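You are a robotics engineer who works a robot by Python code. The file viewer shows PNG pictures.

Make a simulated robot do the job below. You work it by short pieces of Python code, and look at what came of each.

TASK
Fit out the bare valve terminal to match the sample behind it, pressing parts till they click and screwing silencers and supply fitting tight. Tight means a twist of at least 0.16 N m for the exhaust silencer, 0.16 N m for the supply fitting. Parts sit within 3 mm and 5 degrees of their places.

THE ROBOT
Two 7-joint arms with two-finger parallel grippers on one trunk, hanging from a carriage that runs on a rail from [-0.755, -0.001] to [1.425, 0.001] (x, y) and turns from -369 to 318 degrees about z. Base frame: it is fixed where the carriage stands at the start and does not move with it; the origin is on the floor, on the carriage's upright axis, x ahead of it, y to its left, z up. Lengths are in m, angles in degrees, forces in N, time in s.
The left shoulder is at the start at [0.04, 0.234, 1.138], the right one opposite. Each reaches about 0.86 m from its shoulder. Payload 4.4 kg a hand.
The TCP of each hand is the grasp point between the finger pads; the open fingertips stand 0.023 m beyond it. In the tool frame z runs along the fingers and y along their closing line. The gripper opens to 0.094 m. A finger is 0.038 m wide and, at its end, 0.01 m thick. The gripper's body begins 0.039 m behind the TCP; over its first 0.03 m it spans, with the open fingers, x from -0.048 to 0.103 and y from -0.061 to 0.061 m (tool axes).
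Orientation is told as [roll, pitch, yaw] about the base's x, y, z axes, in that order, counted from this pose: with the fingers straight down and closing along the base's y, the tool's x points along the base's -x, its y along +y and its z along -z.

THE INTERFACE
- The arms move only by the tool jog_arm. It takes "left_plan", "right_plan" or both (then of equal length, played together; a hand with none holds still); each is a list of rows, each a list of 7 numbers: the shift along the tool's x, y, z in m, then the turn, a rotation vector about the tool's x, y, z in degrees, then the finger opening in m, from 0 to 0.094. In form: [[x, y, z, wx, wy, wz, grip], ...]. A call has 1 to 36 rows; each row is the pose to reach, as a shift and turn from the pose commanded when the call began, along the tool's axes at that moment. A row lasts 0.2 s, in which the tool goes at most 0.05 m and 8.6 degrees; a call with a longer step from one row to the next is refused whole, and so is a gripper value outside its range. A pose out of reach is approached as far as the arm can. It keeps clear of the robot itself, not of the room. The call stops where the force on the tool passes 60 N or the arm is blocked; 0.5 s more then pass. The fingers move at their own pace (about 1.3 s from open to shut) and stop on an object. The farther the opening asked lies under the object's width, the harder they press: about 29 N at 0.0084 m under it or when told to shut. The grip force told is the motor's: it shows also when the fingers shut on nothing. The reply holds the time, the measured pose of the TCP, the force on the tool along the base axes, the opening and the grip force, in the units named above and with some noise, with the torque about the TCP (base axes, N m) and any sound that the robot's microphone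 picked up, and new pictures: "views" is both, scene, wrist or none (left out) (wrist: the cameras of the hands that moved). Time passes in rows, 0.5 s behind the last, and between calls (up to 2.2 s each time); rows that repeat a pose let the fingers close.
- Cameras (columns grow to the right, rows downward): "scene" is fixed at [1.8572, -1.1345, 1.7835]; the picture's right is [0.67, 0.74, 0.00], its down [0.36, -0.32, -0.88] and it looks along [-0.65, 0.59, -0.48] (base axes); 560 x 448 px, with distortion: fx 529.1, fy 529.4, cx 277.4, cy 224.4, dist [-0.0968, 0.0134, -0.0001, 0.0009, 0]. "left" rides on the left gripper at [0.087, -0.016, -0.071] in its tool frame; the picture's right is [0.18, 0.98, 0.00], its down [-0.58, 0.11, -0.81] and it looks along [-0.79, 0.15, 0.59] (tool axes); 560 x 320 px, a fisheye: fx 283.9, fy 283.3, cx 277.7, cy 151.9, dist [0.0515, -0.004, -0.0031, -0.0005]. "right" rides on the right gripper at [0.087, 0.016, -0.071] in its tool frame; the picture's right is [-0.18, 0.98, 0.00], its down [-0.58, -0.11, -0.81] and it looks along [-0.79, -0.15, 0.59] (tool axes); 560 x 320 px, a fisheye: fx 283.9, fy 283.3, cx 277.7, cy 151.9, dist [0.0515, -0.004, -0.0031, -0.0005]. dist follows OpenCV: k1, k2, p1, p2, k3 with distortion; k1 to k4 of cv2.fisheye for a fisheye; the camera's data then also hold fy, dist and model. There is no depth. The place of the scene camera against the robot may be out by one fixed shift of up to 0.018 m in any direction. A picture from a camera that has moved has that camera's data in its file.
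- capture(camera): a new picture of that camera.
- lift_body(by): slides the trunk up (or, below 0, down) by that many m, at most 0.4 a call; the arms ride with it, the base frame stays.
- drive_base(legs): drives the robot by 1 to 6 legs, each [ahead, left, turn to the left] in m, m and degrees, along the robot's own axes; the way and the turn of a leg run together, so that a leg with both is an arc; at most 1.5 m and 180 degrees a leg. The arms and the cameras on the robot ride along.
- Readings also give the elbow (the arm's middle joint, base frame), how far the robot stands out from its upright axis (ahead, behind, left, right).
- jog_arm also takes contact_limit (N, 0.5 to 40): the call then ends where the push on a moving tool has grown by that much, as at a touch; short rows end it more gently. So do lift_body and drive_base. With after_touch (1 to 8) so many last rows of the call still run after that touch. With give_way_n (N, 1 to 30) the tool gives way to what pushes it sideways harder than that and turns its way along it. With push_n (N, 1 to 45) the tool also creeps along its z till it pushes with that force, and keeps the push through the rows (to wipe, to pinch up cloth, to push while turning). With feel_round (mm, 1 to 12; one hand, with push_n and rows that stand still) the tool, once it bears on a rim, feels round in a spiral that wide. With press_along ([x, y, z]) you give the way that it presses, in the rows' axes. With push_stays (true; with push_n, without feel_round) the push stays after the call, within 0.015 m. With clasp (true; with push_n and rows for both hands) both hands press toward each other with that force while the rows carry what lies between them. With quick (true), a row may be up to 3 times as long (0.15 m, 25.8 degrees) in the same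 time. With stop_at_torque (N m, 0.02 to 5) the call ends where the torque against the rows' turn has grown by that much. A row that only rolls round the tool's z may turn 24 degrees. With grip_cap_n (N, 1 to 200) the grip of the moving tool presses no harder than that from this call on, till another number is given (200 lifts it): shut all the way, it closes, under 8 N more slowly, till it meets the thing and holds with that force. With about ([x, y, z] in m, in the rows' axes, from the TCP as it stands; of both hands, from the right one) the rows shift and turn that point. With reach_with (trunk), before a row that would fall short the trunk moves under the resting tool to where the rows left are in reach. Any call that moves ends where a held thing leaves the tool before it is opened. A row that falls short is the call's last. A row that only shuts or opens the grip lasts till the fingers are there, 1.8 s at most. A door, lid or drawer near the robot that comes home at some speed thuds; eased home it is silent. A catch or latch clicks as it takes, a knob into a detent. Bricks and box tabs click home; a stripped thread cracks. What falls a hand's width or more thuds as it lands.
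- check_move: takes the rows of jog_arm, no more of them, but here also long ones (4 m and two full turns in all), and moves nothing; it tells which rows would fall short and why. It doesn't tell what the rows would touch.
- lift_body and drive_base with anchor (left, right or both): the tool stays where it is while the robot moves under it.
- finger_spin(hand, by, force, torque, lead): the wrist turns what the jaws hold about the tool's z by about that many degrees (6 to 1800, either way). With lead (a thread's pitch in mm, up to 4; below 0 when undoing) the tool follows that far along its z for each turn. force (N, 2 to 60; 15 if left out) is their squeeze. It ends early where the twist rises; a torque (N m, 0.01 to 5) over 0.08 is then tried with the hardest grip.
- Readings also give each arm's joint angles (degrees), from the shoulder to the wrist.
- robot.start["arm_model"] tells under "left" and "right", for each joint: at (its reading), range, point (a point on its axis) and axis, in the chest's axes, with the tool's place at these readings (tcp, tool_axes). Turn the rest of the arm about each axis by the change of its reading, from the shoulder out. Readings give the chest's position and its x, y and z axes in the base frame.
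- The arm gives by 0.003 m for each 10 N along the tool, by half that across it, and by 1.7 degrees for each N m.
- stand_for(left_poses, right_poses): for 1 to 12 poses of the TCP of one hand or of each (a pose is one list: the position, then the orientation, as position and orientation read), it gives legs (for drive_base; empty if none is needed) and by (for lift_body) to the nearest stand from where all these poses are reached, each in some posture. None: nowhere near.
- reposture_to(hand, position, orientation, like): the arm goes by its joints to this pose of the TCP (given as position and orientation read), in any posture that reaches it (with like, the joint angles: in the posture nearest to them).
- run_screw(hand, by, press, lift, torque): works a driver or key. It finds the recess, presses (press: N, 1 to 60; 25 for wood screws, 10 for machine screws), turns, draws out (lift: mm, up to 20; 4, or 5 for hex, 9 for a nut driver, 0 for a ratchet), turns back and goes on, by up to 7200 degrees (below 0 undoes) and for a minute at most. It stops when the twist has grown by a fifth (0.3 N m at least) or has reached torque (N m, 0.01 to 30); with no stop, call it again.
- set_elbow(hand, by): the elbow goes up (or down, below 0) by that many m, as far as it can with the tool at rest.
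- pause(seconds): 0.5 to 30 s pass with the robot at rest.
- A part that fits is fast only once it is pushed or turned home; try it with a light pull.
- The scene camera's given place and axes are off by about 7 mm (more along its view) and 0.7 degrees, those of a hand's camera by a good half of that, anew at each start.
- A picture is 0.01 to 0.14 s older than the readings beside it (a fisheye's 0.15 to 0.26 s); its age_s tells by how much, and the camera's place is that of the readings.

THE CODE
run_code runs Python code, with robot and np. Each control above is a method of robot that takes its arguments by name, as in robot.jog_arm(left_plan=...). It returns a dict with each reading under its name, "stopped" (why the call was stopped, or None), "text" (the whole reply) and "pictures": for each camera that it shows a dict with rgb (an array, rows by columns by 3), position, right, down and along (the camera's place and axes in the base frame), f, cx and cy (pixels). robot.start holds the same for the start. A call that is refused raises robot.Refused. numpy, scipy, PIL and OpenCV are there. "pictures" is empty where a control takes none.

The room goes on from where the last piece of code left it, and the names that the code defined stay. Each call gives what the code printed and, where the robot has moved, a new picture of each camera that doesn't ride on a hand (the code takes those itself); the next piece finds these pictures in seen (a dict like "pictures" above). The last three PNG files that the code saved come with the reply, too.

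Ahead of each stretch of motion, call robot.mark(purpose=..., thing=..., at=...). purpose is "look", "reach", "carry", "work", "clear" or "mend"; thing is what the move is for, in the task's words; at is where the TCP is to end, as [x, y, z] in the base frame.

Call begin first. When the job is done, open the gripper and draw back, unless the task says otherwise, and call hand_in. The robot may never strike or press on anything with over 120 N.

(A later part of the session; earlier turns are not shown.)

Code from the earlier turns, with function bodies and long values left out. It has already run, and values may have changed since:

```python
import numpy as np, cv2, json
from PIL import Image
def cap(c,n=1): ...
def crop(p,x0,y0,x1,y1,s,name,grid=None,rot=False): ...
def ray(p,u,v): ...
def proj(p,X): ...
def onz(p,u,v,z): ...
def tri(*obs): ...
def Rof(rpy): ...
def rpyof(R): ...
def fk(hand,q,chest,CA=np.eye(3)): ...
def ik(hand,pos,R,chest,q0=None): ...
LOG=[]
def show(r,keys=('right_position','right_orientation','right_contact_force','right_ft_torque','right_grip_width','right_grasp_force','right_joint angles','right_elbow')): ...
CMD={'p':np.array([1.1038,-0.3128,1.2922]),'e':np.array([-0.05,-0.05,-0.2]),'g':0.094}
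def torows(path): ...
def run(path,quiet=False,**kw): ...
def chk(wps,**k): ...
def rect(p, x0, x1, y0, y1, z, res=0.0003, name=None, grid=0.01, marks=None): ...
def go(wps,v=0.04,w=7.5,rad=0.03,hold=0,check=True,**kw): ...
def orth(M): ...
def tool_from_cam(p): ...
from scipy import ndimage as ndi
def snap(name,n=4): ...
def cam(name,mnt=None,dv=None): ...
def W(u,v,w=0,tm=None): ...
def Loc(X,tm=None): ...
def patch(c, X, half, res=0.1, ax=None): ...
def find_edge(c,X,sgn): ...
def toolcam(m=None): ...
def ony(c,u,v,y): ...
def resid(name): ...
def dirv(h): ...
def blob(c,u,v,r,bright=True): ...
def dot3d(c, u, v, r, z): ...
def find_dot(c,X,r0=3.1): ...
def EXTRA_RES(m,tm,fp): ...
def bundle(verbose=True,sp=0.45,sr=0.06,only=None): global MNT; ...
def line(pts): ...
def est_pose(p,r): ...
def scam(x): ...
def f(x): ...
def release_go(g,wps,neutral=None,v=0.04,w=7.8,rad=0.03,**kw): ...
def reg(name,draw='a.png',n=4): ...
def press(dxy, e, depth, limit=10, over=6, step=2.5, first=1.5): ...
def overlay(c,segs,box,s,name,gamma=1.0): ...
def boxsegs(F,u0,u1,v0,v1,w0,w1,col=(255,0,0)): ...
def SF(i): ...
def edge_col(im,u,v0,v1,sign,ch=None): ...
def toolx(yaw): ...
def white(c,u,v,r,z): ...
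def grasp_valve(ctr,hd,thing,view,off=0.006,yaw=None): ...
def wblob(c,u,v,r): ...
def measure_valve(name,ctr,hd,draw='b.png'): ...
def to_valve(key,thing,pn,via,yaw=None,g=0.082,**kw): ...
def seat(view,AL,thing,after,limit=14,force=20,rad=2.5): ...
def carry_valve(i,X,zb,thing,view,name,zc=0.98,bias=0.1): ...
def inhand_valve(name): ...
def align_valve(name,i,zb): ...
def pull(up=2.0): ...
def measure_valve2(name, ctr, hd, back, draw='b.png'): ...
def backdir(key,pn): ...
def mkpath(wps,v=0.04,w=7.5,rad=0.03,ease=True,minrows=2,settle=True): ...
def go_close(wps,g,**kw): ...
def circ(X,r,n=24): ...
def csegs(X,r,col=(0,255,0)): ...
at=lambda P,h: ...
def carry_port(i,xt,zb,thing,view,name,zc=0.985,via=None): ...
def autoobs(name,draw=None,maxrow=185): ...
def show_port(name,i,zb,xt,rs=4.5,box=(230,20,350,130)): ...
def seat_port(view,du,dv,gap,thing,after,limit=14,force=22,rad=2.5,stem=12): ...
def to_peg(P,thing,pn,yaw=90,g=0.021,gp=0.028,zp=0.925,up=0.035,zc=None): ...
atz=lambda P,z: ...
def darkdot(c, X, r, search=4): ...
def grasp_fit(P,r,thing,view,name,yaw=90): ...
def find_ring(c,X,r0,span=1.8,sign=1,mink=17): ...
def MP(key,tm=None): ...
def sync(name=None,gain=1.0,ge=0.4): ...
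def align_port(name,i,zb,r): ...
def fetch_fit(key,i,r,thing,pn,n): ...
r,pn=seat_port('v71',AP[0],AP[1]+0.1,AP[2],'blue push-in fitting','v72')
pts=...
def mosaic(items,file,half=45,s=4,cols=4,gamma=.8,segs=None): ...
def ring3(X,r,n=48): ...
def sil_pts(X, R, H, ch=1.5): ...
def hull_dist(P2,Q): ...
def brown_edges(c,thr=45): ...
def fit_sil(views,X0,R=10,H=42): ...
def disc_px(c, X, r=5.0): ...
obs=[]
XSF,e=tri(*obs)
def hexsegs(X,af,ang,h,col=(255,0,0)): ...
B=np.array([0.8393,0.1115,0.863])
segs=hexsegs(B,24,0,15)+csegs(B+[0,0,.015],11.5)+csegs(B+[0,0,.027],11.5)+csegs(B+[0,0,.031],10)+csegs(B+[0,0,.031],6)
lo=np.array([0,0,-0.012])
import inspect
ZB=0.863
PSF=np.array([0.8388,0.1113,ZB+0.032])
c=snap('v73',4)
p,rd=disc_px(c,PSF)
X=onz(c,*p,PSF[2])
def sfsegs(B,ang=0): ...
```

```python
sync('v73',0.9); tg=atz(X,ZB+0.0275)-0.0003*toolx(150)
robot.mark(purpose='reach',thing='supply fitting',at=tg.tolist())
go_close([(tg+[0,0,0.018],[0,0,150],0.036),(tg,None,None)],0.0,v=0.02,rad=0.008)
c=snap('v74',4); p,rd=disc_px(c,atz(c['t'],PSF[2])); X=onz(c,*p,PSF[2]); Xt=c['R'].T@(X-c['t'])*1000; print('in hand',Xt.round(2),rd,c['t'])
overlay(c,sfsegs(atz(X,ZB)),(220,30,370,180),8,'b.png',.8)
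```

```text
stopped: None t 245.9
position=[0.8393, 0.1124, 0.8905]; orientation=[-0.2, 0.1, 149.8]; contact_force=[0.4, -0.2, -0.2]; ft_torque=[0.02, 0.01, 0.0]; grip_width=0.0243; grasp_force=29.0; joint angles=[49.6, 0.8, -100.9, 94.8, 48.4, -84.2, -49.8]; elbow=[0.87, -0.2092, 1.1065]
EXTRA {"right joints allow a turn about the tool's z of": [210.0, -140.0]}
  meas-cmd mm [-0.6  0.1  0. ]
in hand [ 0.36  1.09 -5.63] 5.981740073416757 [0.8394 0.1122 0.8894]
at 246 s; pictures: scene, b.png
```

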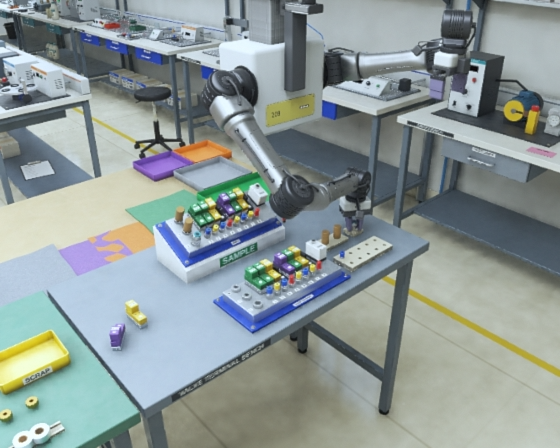

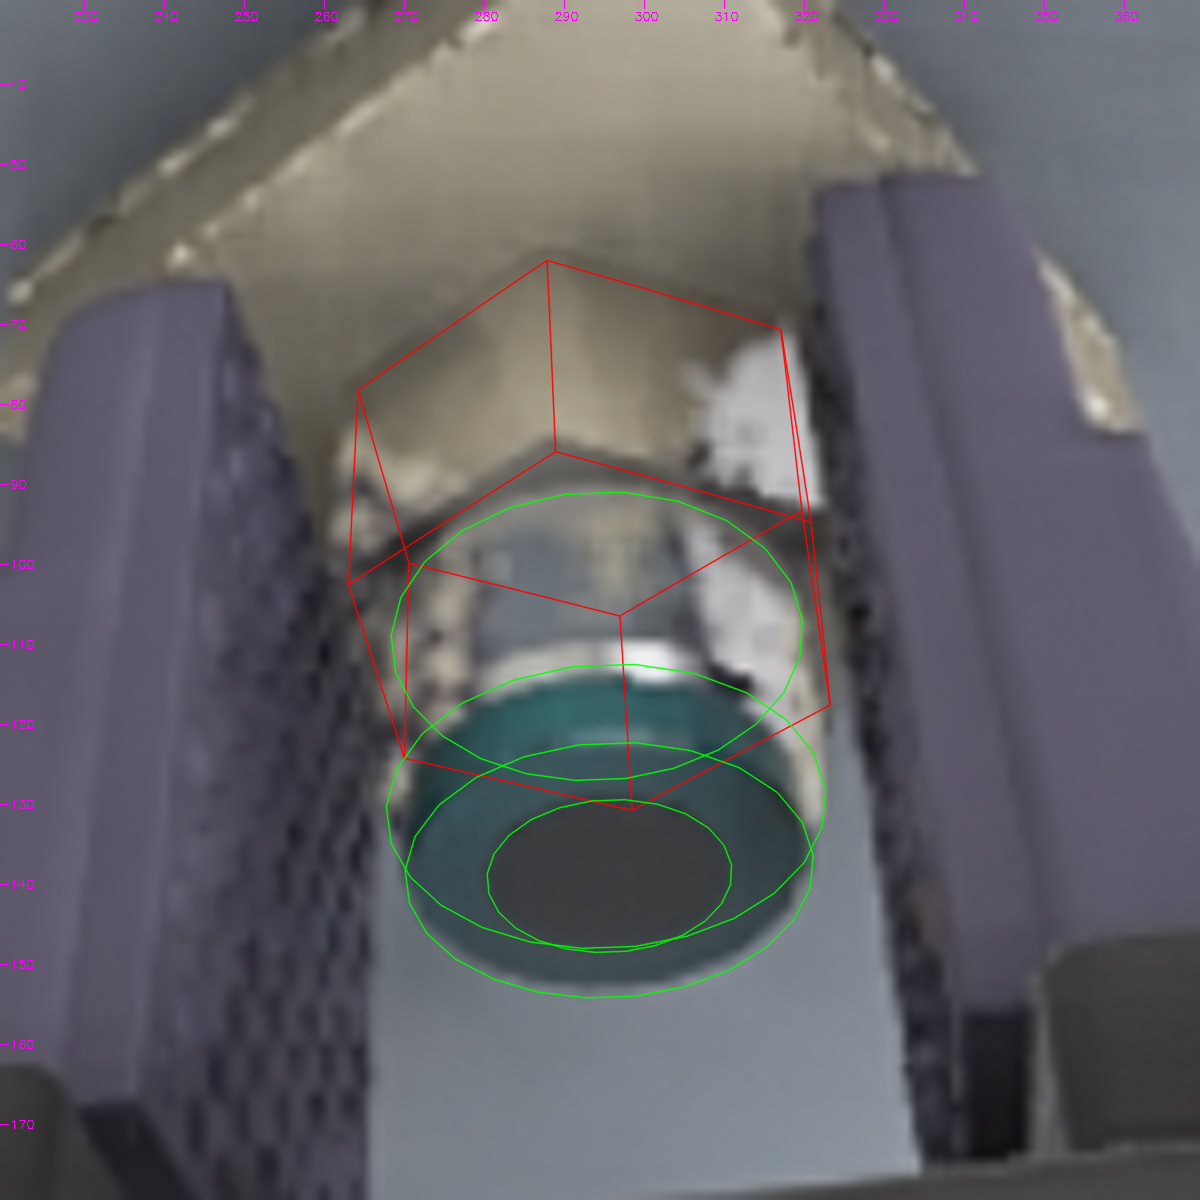

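```python
TU={'t1':68.0,'t3':20.0,'t5':-28.0}; TV=-46.85; TW=9.55
def TP(k): return W(TU[k],TV,TW)
hb=c['t'][2]-ZB   # TCP above the hex bottom
sync('v74',0.6)
YAW0=198
tgt=TP('t1')+[0,0,hb+0.015]-0.0003*toolx(YAW0)
robot.mark(purpose='carry',thing='supply fitting',at=tgt.tolist())
up=CMD['p'].copy(); up[2]=1.0; top=tgt.copy(); top[2]=1.0
go([(up,None,None),(top,[0,0,YAW0],None),(tgt,None,None)],v=0.04,rad=0.025)
c=reg('v75')
Image.fromarray(c['rgb']).resize((1120,640)).save('c.png')
Bf=c['t']+c['R']@[0.0003,0.0005,hb]
overlay(c,sfsegs(Bf,YAW0-150)+csegs(TP('t1'),8.7,(0,0,255))+csegs(TP('t1'),14,(0,0,255))+csegs(TP('t3'),7,(0,0,255))+csegs(TP('t5'),7,(0,0,255)),(220,20,370,170),8,'b.png',.8)
```

```text
stopped: None t 250.6
position=[0.9771, -0.4255, 0.94]; orientation=[-0.1, -0.1, -162.1]; contact_force=[0.9, 0.9, -0.6]; ft_torque=[0.0, 0.04, -0.01]; grip_width=0.0241; grasp_force=29.0; joint angles=[65.6, 67.7, -101.1, 100.0, 73.3, -59.0, -160.2]; elbow=[0.741, -0.5699, 1.2781]
EXTRA {"right joints allow a turn about the tool's z of": [330.0, -10.0]}
  meas-cmd mm [ 1.3 -0.6 -1.2]
v75 [('w', 1), ('w', 2), ('w', 3), ('w', 4), ('w', 5)] radii []
v75 [('w', 1), ('w', 2), ('w', 3), ('w', 4), ('w', 5)] radii []
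mount [-0.07 -5.89 -3.78 -0.21 -0.21  0.1 ] sd [0.19 0.18 0.64 0.03 0.04 0.06]
x=908.08(0.17) y=-377.96(0.18) z=890.23(0.63) yaw=0.04(0.06) pitch=27.00(0.03) du=9.00(0.02) up=62.00(0.07) hp=11.50(0.07) vc=236.66(0.25) uc=1.95(0.10) gl=36.04(0.05) gc=0.01(0.05) gz=-0.57(0.09)
v75 5 rms 0.16 max 0.38 ('w', 5) [-0.01 -0.05  0.32  0.02  0.01  0.  ]
tcp loc [ 68.24 -46.95  50.52] [  -0.16   -0.07 -162.11]
at 251 s; pictures: scene, a.png, c.png, b.png
```

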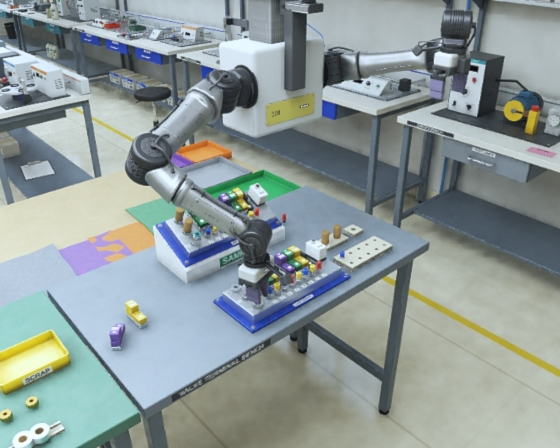

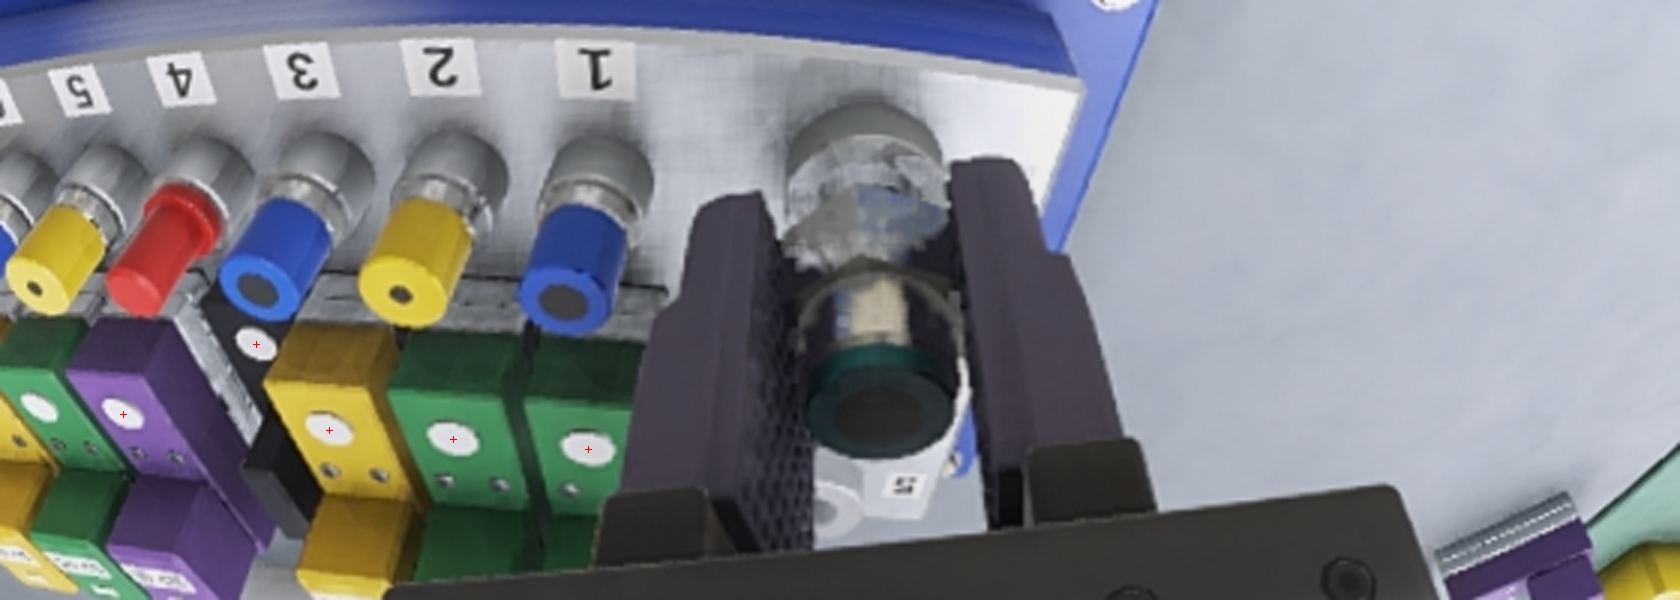

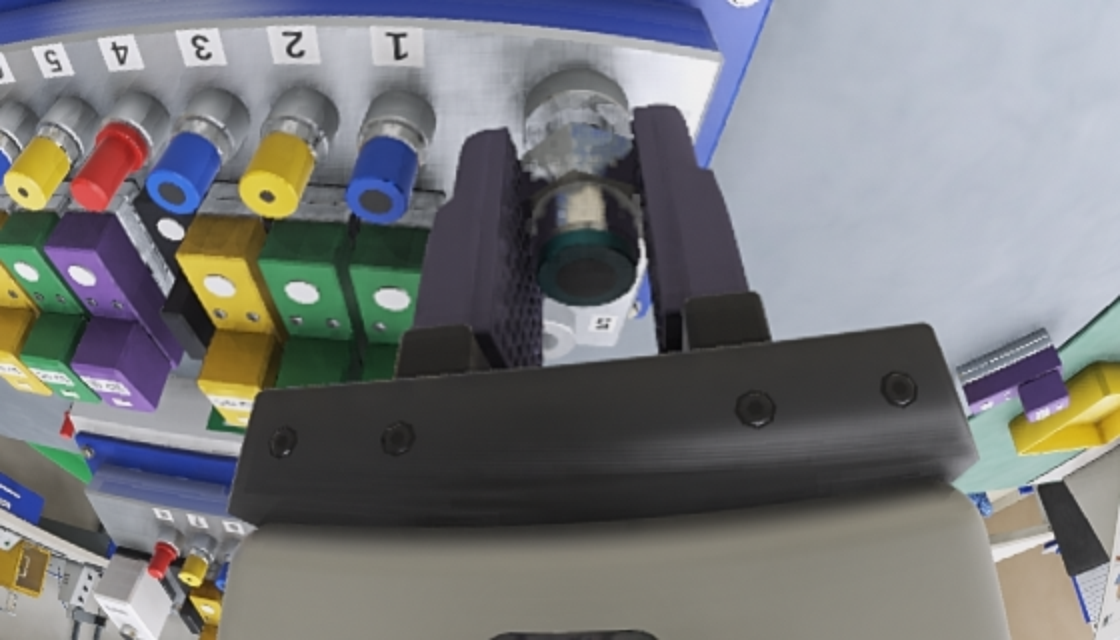

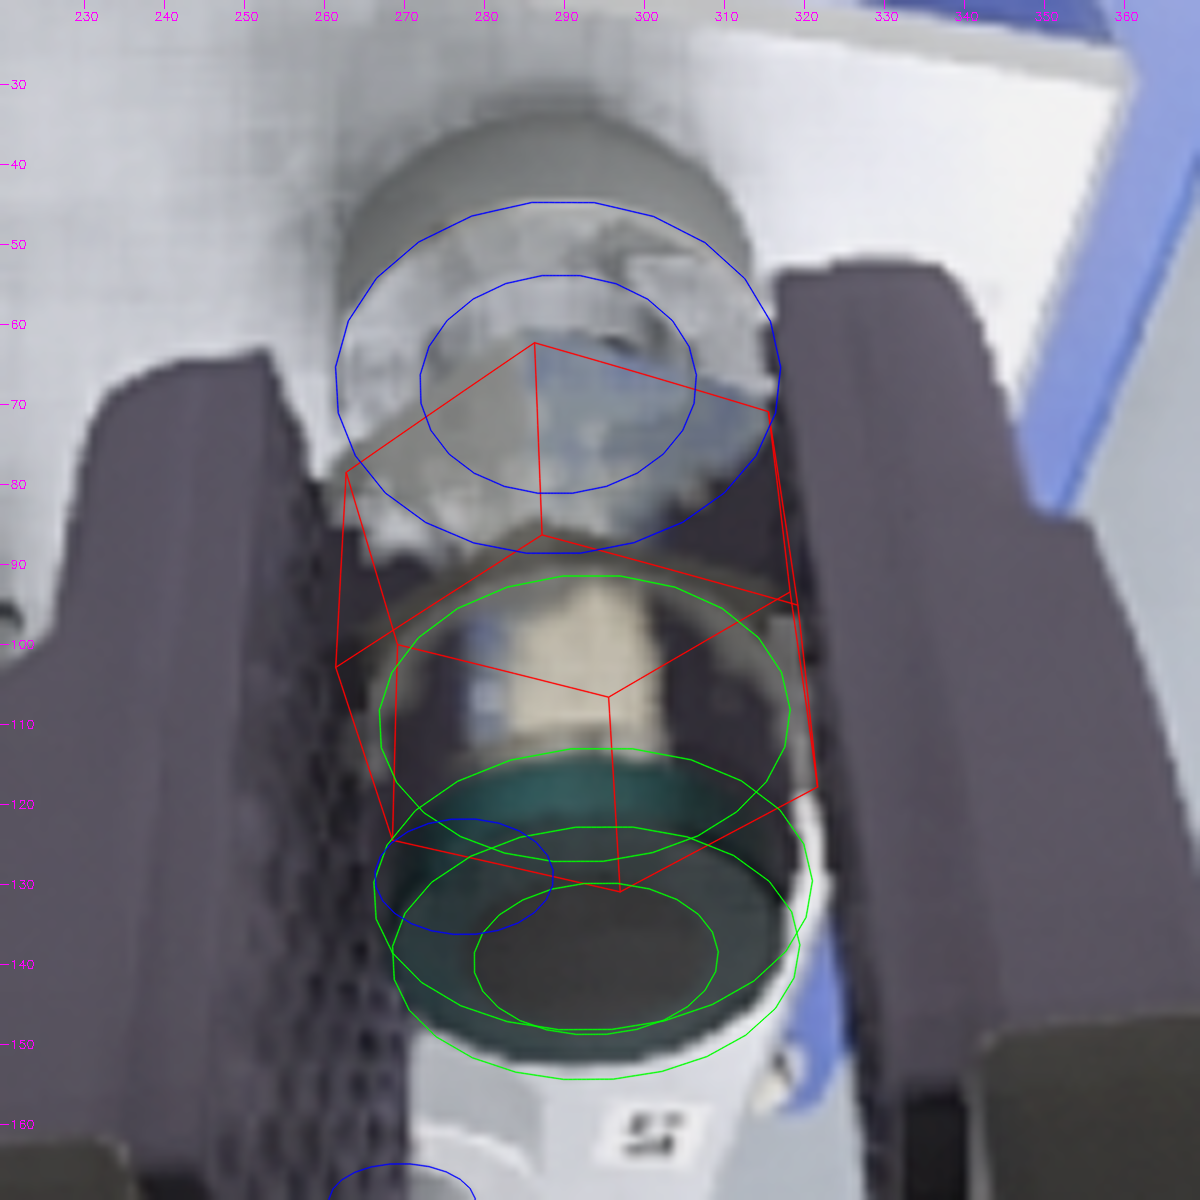

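```python
c=cam('v75')
Bf=c['t']+c['R']@[0.0006,0.0003,hb]
overlay(c,hexsegs(Bf,24,YAW0-150,16)[:12]+csegs(Bf+[0,0,.032],10)+csegs(TP('t1'),14,(0,0,255))[::2]+csegs(TP('t1')-[0,0,.012],14,(0,0,255))[::2],(250,25,330,160),10,'b.png',1.2)
c2=cam('v38'); overlay(c2,csegs(TP('t1'),8.7,(0,0,255))[::2]+csegs(TP('t1'),14,(0,0,255))[::2]+csegs(TP('t1')-[0,0,.012],14,(0,0,255))[::2]+csegs(TP('t1')-[0,0,.012],8.7,(255,0,0))[::2],(95,0,175,70),12,'a.png',1.2)
print(((Bf-TP('t1'))*1000).round(2))
```

```text
[ 0.85 -0.14 14.59]
at 251 s; pictures: b.png, a.png
```

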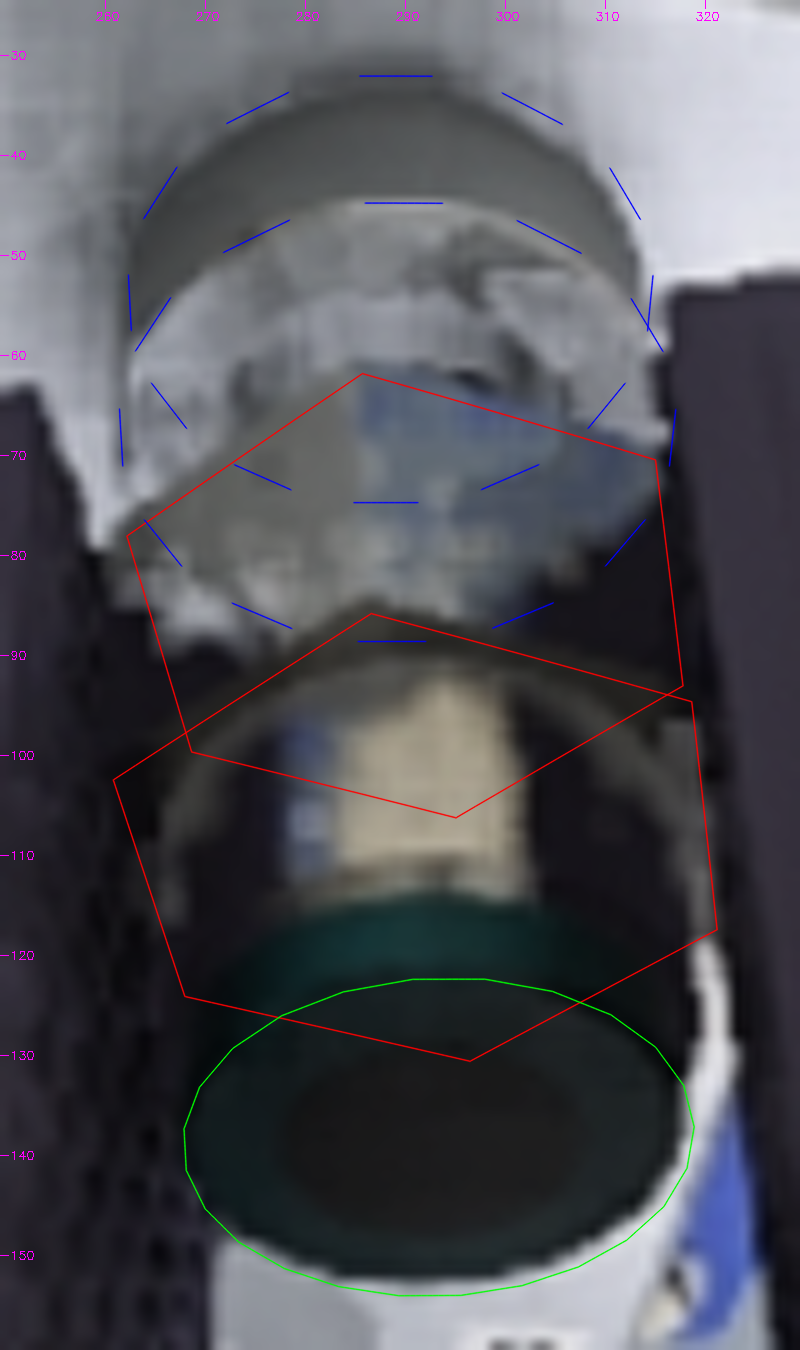

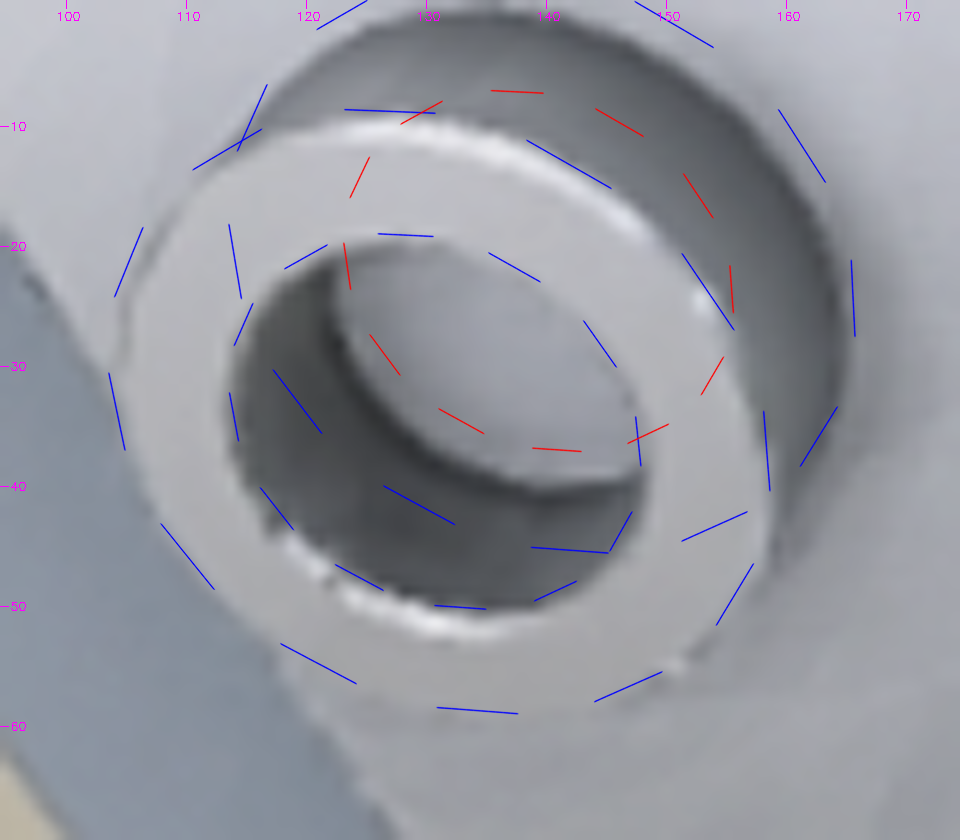

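```python
sync('v75')
robot.mark(purpose='carry',thing='supply fitting',at=(CMD['p']+[-0.0009,0,-0.009]).tolist())
r=press((-0.9,0.0),[0,0,YAW0],9,limit=5,over=7,first=1.0,step=2.5)
c=reg('v76'); print('hex bottom over boss',(c['t'][2]-hb-TP('t1')[2])*1000)
Bf=c['t']+c['R']@[0.0007,0.0001,hb]; print(((Bf-TP('t1'))*1000).round(2))
overlay(c,hexsegs(Bf,24,YAW0-150,16)[:12]+csegs(Bf+[0,0,.032],10)+csegs(TP('t1'),13.7,(0,0,255))[::2]+csegs(TP('t1')-[0,0,.010],13.7,(0,0,255))[::2],(250,25,330,160),8,'b.png',1.0)
```

```text
press: stopped in row 5 (right hand): | heard None | loc [ 68.3 -47.   42.7] [-0.5, -0.1, -161.6] F [-0.9, -0.7, -0.8] T [-0.01, 0.0, 0.0] gw 0.0241
v76 [('w', 1), ('w', 2), ('w', 3), ('w', 4)] radii []
v76 [('w', 1), ('w', 2), ('w', 3), ('w', 4)] radii []
mount [-0.11 -5.91 -3.74 -0.21 -0.21  0.1 ] sd [0.18 0.17 0.64 0.03 0.04 0.06]
x=908.11(0.16) y=-377.92(0.16) z=890.19(0.63) yaw=0.05(0.06) pitch=27.00(0.03) du=9.00(0.02) up=62.00(0.07) hp=11.49(0.07) vc=236.64(0.24) uc=1.95(0.10) gl=36.04(0.05) gc=0.01(0.05) gz=-0.57(0.09)
v76 4 rms 0.11 max 0.23 ('w', 4) [-0.23 -0.22  0.16  0.    0.01  0.01]
tcp loc [ 67.52 -46.91  43.74] [  -0.54   -0.13 -161.57]
hex bottom over boss 7.819519872151126
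[0.08 0.28 7.82]
at 252 s; pictures: scene, a.png, b.png
```

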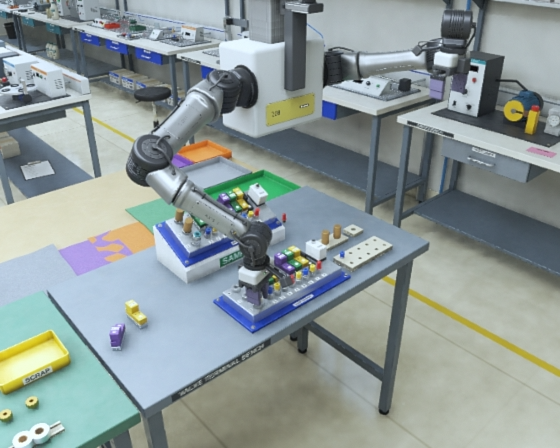

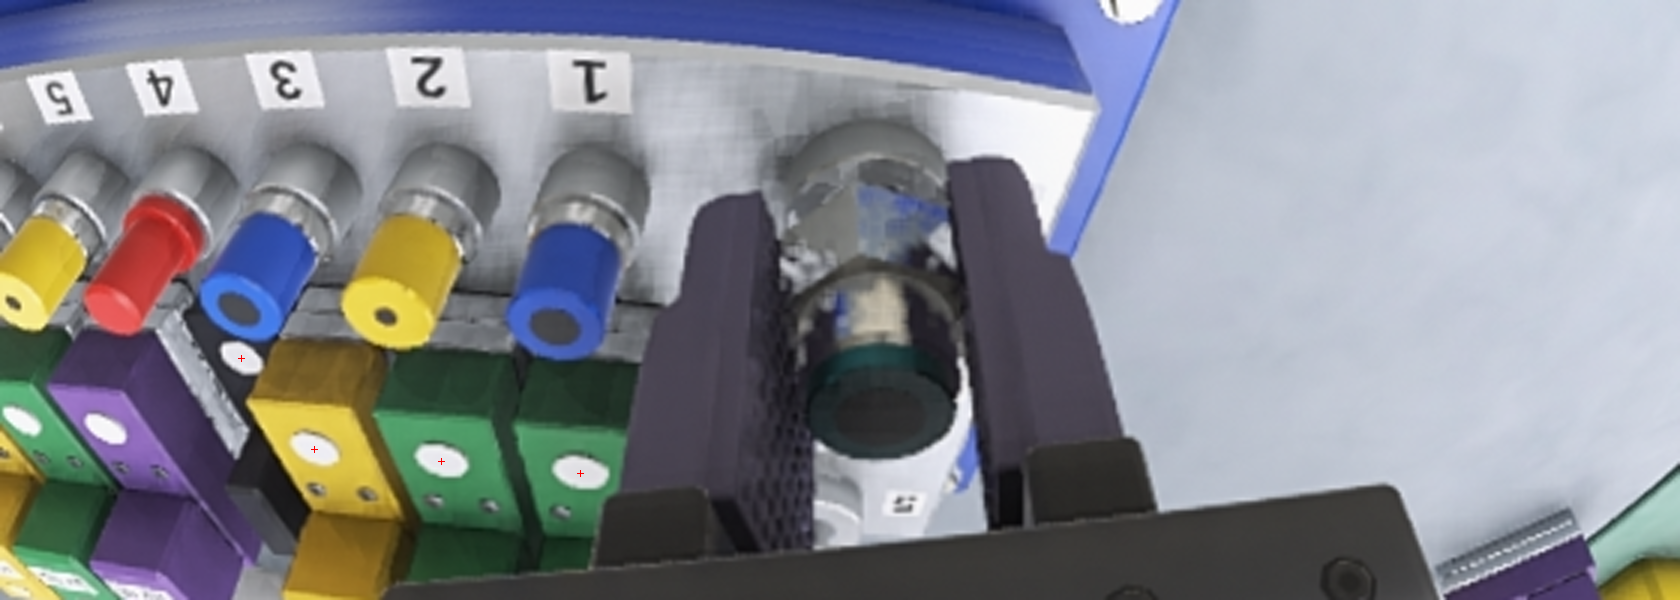

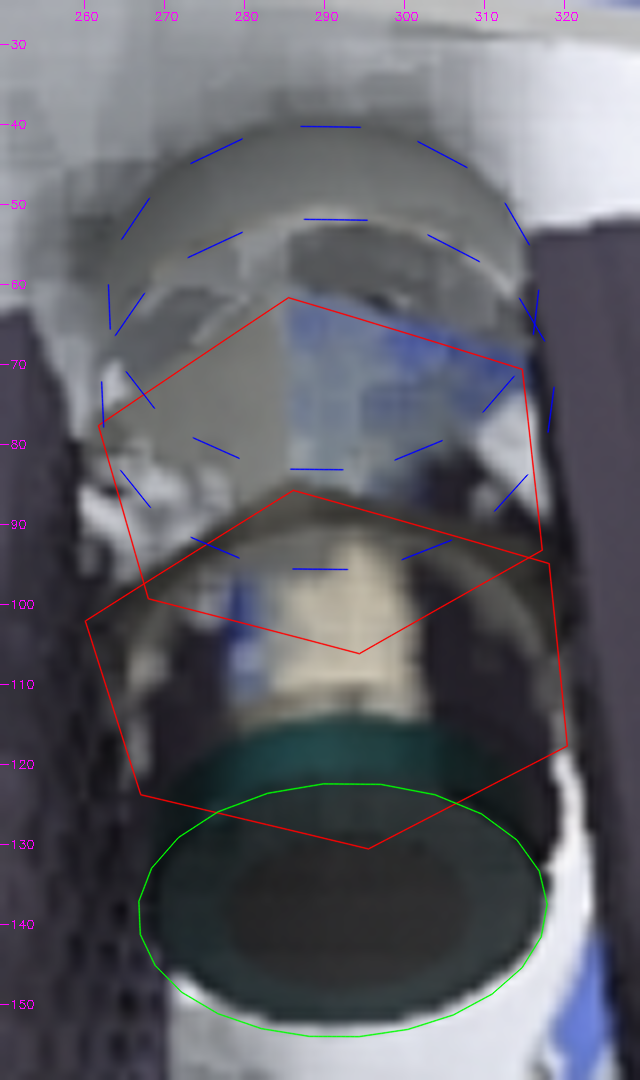

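```python
def turn_path(axis,off,y0,y1,g,step=22,lead=0.0,head=1,tail=1):
    n=int(np.ceil(abs(y1-y0)/step))
    wt=np.array([.55]+[1]*max(n-1,0)+[.4,.1]) if n>2 else np.ones(n); ys=y0+np.r_[np.zeros(head),np.cumsum(wt)/wt.sum(),np.ones(tail)]*(y1-y0)
    return np.array([np.r_[axis-Rof([0,0,y])@np.array([off[0],off[1],0])/1000+[0,0,(y-y0)/360*lead/1000],0,0,y,g] for y in ys])
def rep(r,tag=''):
    print(tag,r['stopped'],'| heard',r.get('heard'),'| t',r['time_s'],'| loc',Loc(r['right_position']).round(1),r['right_orientation'],'F',r['right_contact_force'],'T',r['right_ft_torque'],'gw',r['right_grip_width'],r['right_grasp_force'],'j7',r['right_joint angles'][6])
    ex={k:v for k,v in r.items() if k not in robot.start and k not in('heard',)}; print('   ',ex)
sync('v76',1.0,0.7); print(CMD['p'],CMD['e'])
AX=atz(TP('t1'),CMD['p'][2]); OFF=(0.7,0.1)
path=turn_path(AX,OFF,YAW0,YAW0-300,0.0,head=2)
print(len(path), robot.check_move(right_plan=torows(path))['text'])
robot.mark(purpose='work',thing='supply fitting',at=AX.tolist())
r=run(path,quiet=True,push_n=6,stop_at_torque=0.15); rep(r,'turn')
c=snap('v77',4); Image.fromarray(c['rgb']).resize((1120,640)).save('c.png'); print(Loc(c['t']),rpyof(c['R']))
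```

```text
[ 0.9757 -0.4248  0.9339] [ -0.3745  -0.0934 198.3036]
19 every row is in reach
turn stopped in row 4 (right hand): the torque grew by the amount asked; the commanded pose is now the measured one | heard None | t 253.3 | loc [ 67.7 -46.3  42.8] [0.1, 0.0, -164.2] F [0.3, -0.4, 0.1] T [0.01, -0.01, -0.03] gw 0.0241 28.4 j7 -157.8
    {"right joints allow a turn about the tool's z of": [330.0, -10.0], 'stopped in row 4 (right hand)': 'the torque grew by the amount asked; the commanded pose is now the measured one'}
[ 67.0691 -46.2783  41.9354] [   0.0536    0.0188 -164.1369]
at 253 s; pictures: scene, c.png
```

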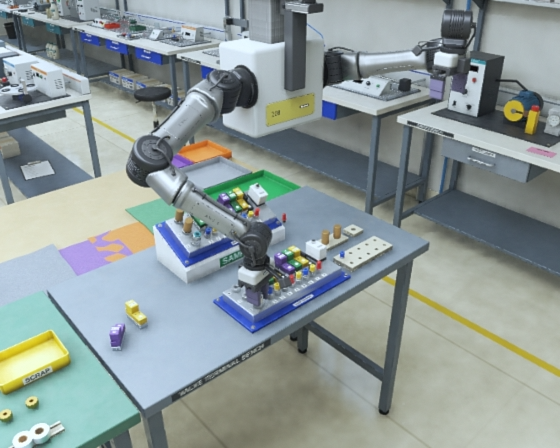

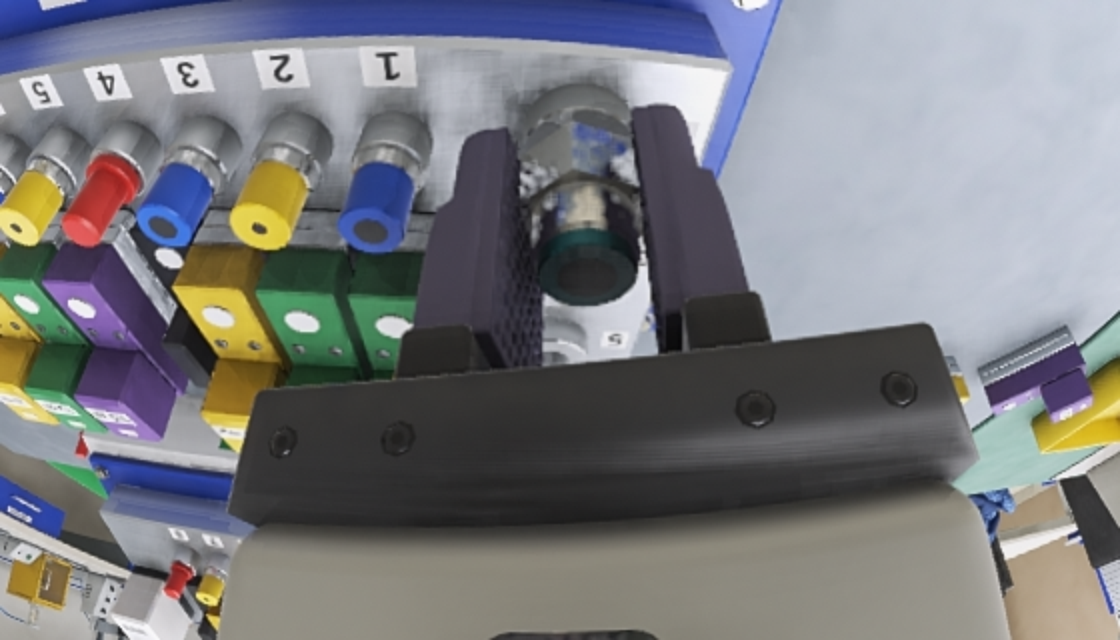

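```python
CMD['e']=np.array([0.05,0.0,195.85]); CMD['p']=cam('v77')['t'].copy()
autoobs('v77'); bundle(True,sp=.5,sr=.08,only=['v77']); c=cam('v77'); print(Loc(c['t']))
Bf=c['t']+c['R']@[0.0007,0.0001,hb]; print(((Bf-TP('t1'))*1000).round(2))
overlay(c,hexsegs(Bf,24,195.85-150,16)[:12]+csegs(Bf+[0,0,.032],10)+csegs(TP('t1'),13.7,(0,0,255))[::2]+csegs(TP('t1')-[0,0,.010],13.7,(0,0,255))[::2],(250,25,330,160),8,'b.png',1.0)
print(r['text'][:400])
a=np.hstack([cv2.resize(cam(v)['rgb'][25:160,250:330],None,fx=6,fy=6,interpolation=cv2.INTER_CUBIC) for v in('v75','v76','v77')]); Image.fromarray(a).save('a.png')
```

```text
v77 [('w', 2), ('w', 3), ('w', 4), ('w', 5)] radii []
mount [-0.11 -5.89 -3.75 -0.21 -0.21  0.1 ] sd [0.17 0.17 0.64 0.03 0.04 0.05]
x=908.08(0.16) y=-377.91(0.16) z=890.20(0.63) yaw=0.05(0.06) pitch=27.00(0.03) du=8.99(0.02) up=62.00(0.07) hp=11.49(0.07) vc=236.62(0.24) uc=1.96(0.10) gl=36.03(0.05) gc=0.01(0.05) gz=-0.57(0.09)
v77 4 rms 0.22 max 0.49 ('w', 5) [ 0.18 -0.14 -0.08 -0.01 -0.   -0.02]
[ 67.2715 -46.4234  41.8397]
[-0.01  0.5   5.92]
time_s: 253.3
left_position: [1.1045, 0.1458, 1.4067]
left_orientation: [0.0, -0.1, -0.2]
left_contact_force: [0.1, 0.1, 0.6]
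left_ft_torque: [0.0, 0.04, -0.03]
left_grip_width: 0.094
left_grasp_force: 0.1
left_joint angles: [100.7, 27.8, -70.8, 83.8, 97.5, -114.8, 59.3]
left_elbow: [0.9283, 0.3836, 1.4245]
right_position: [0.9758, -0.4242, 0.933]
right_orientation: [0.1, 0.0, -164.2]
right_contac
at 253 s; pictures: b.png, a.png
```

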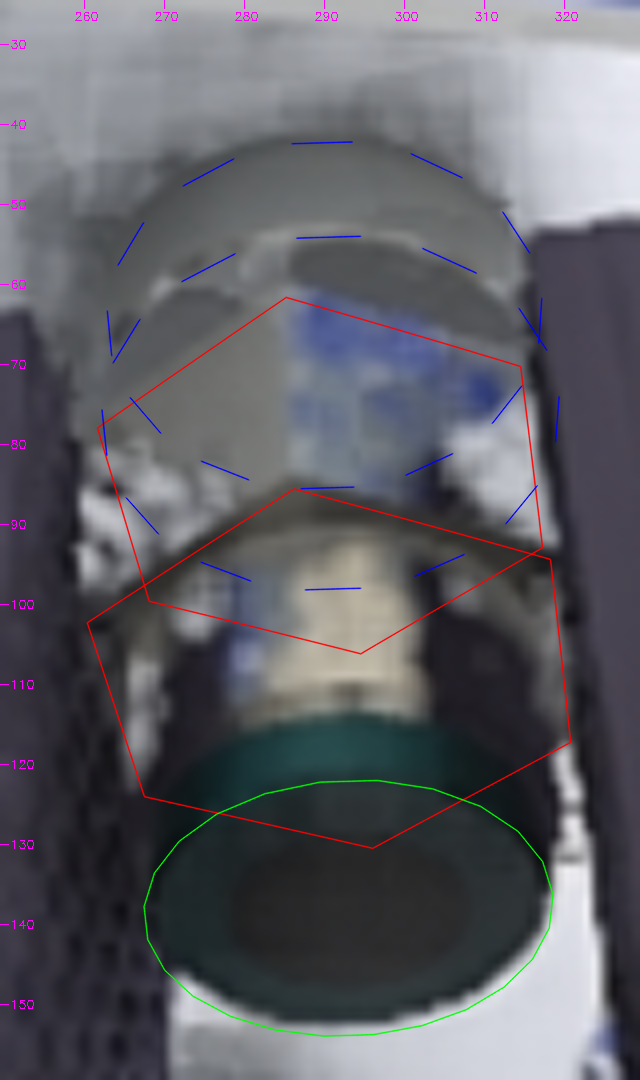

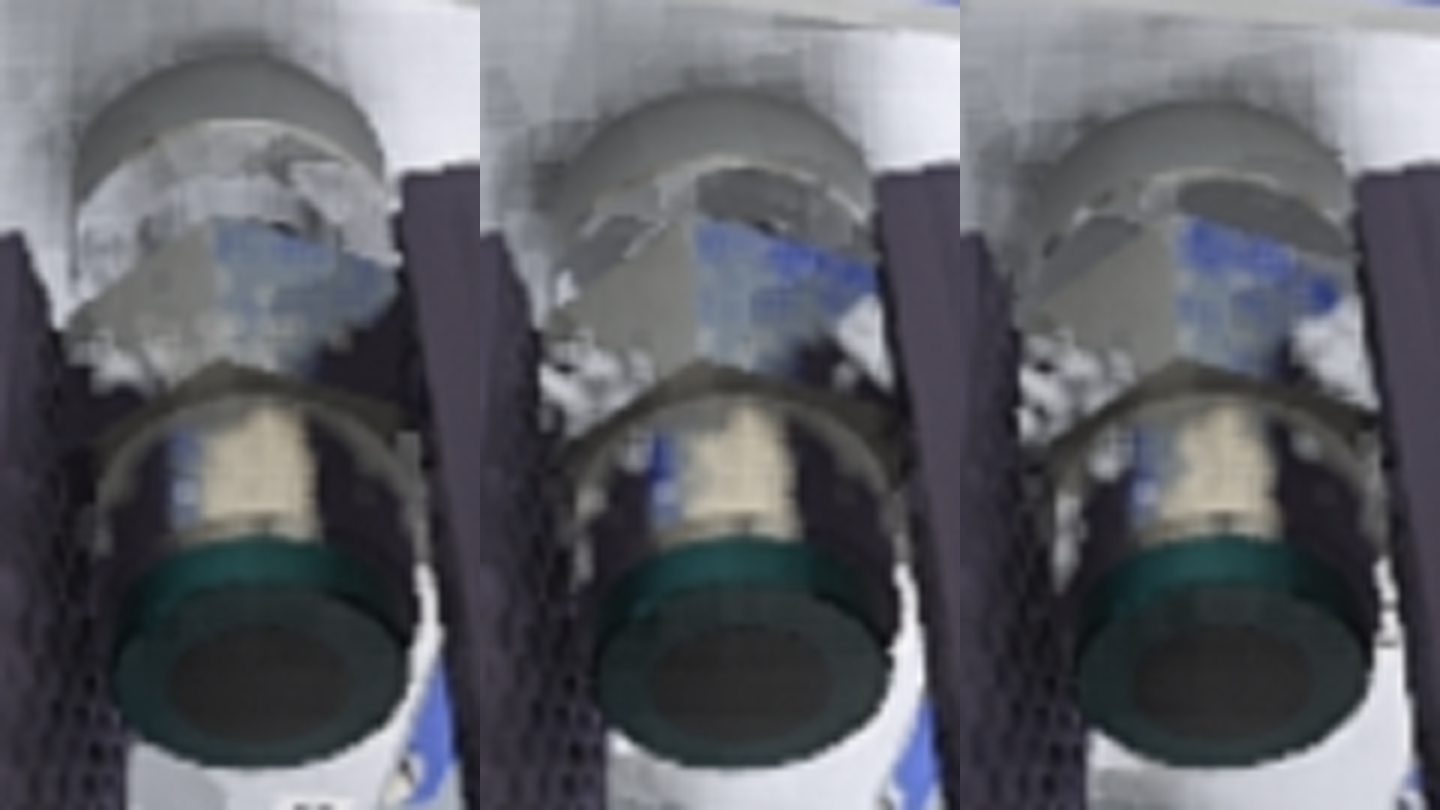

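```python
def turn_path(axis,off,y0,y1,g,step=14,acc=2.0,lead=0.0,head=1,tail=1,dec=5.0):
    T=abs(y1-y0); up=list(np.arange(acc,step,acc)); dn=list(np.arange(dec/2,step,dec))[::-1]
    while sum(up)+sum(dn)>T and (up or dn):
        if up and (not dn or up[-1]>=dn[0]): up.pop()
        else: dn.pop(0)
    pk=max(up[-1:]+dn[:1]+[acc]); pk=min(step,pk+acc)
    wt=np.array(up+[pk]*int(np.ceil((T-sum(up)-sum(dn))/pk))+dn); ys=y0+np.r_[np.zeros(head),np.cumsum(wt)/wt.sum(),np.ones(tail)]*(y1-y0)
    return np.array([np.r_[axis-Rof([0,0,y])@np.array([off[0],off[1],0])/1000+[0,0,(y-y0)/360*lead/1000],0,0,y,g] for y in ys])
def yaw_of(r,near):
    y=r['right_orientation'][2]; return y+360*np.round((near-y)/360)
J7REF=(195.85,-157.8)
def true_yaw(r): return yaw_of(r,J7REF[0]-(r['right_joint angles'][6]-J7REF[1]))
def runturn(path,**kw):
    r=run(path,quiet=True,**kw)
    if r['stopped'] is not None: CMD['e']=np.array([r['right_orientation'][0]*.5,r['right_orientation'][1]*.5,true_yaw(r)])
    LOG.append({k:v for k,v in r.items() if k!='pictures'}); return r
CMD['p']=c['t'].copy()
AX=atz(TP('t1'),CMD['p'][2])+[0,0.0002,0]
path=turn_path(AX,OFF,195.85,-104.15,0.0,step=14,acc=2.0,head=1); print(len(path),path[:,5].round(0))
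r=runturn(path,push_n=5,stop_at_torque=0.15); rep(r,'turn')
c=snap('v78',4); Image.fromarray(c['rgb']).resize((1120,640)).save('c.png'); print(Loc(c['t']),rpyof(c['R']))
```

```text
28 [ 196.  194.  190.  184.  176.  166.  154.  140.  126.  113.   99.   85.   71.   57.   43.   29.   15.    1.  -12.  -26.  -40.  -54.  -68.  -82.  -94. -102.
 -104. -104.]
turn None | heard None | t 259.1 | loc [ 67.5 -47.3  39.6] [0.0, 0.0, -104.2] F [-1.1, 0.3, 3.0] T [-0.07, 0.0, 0.02] gw 0.0241 29.1 j7 137.4
    {"right joints allow a turn about the tool's z of": [40.0, -310.0]}
[ 68.527  -46.9632  40.4911] [   0.053     0.0504 -104.1965]
at 259 s; pictures: scene, c.png
```

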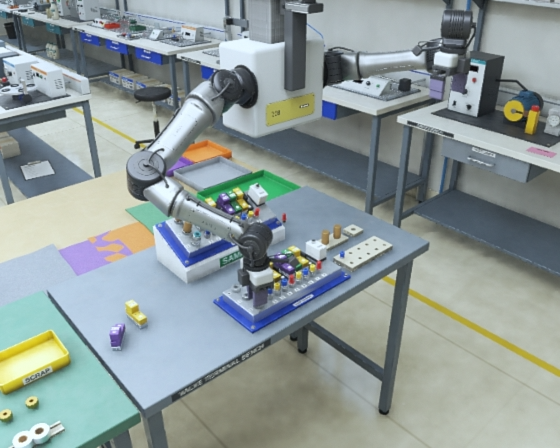

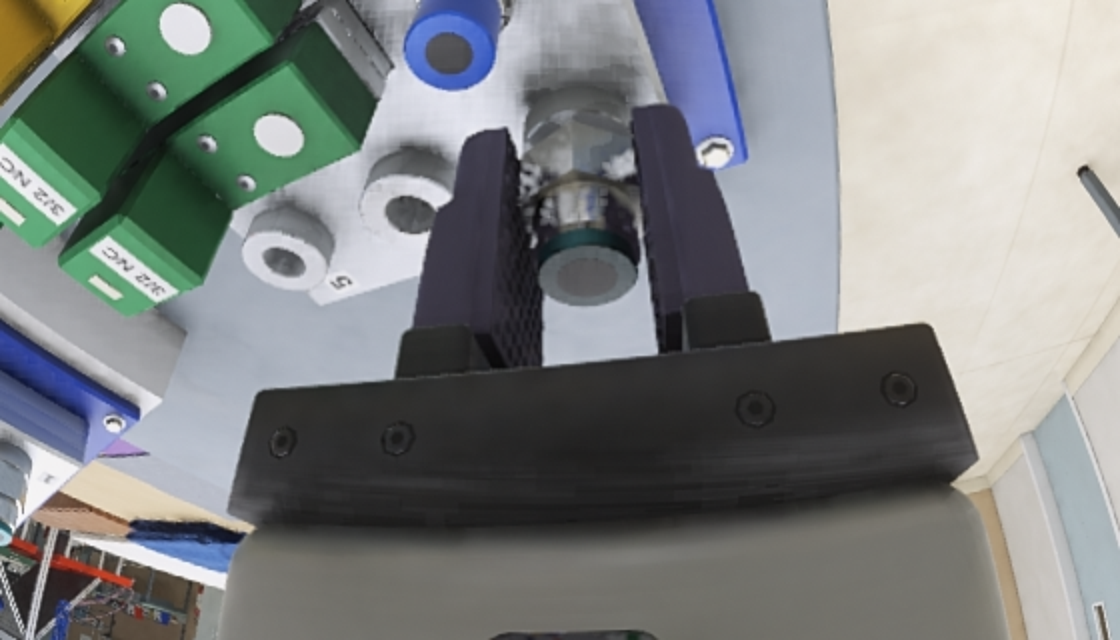

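```python
autoobs('v78'); bundle(True,sp=.5,sr=.08,only=['v78']); c=cam('v78'); print(Loc(c['t']))
Bf=c['t']+c['R']@[0.0007,0.0001,hb]; print(((Bf-TP('t1'))*1000).round(2))
overlay(c,hexsegs(Bf,24,-104.2-150,16)[:12]+csegs(Bf+[0,0,.032],10)+csegs(TP('t1'),13.7,(0,0,255))[::2]+csegs(TP('t1')-[0,0,.010],13.7,(0,0,255))[::2]+csegs(TP('t3'),7,(0,0,255))[::2]+csegs(TP('t5'),7,(0,0,255))[::2],(110,25,330,160),6,'b.png',1.0)
a=np.hstack([cv2.resize(cam(v)['rgb'][25:160,250:330],None,fx=6,fy=6,interpolation=cv2.INTER_CUBIC) for v in('v76','v77','v78')]); Image.fromarray(a).save('a.png')
for k in('t3','t5'):
    o=find_ring(c,TP(k),7.0,mink=12)
    if o: print(k,o[0].round(1),round(o[1],2),Loc(onz(c,*o[0],TP(k)[2])).round(2))
```

```text
v78 [] radii []
mount [-0.11 -5.89 -3.75 -0.21 -0.21  0.1 ] sd [0.17 0.17 0.64 0.03 0.04 0.05]
x=908.08(0.16) y=-377.91(0.16) z=890.20(0.63) yaw=0.05(0.06) pitch=27.00(0.03) du=8.99(0.02) up=62.00(0.07) hp=11.49(0.07) vc=236.62(0.24) uc=1.96(0.10) gl=36.03(0.05) gc=0.01(0.05) gz=-0.57(0.09)
[ 68.527  -46.9632  40.4911]
[0.83 0.56 4.57]
at 259 s; pictures: b.png, a.png
```

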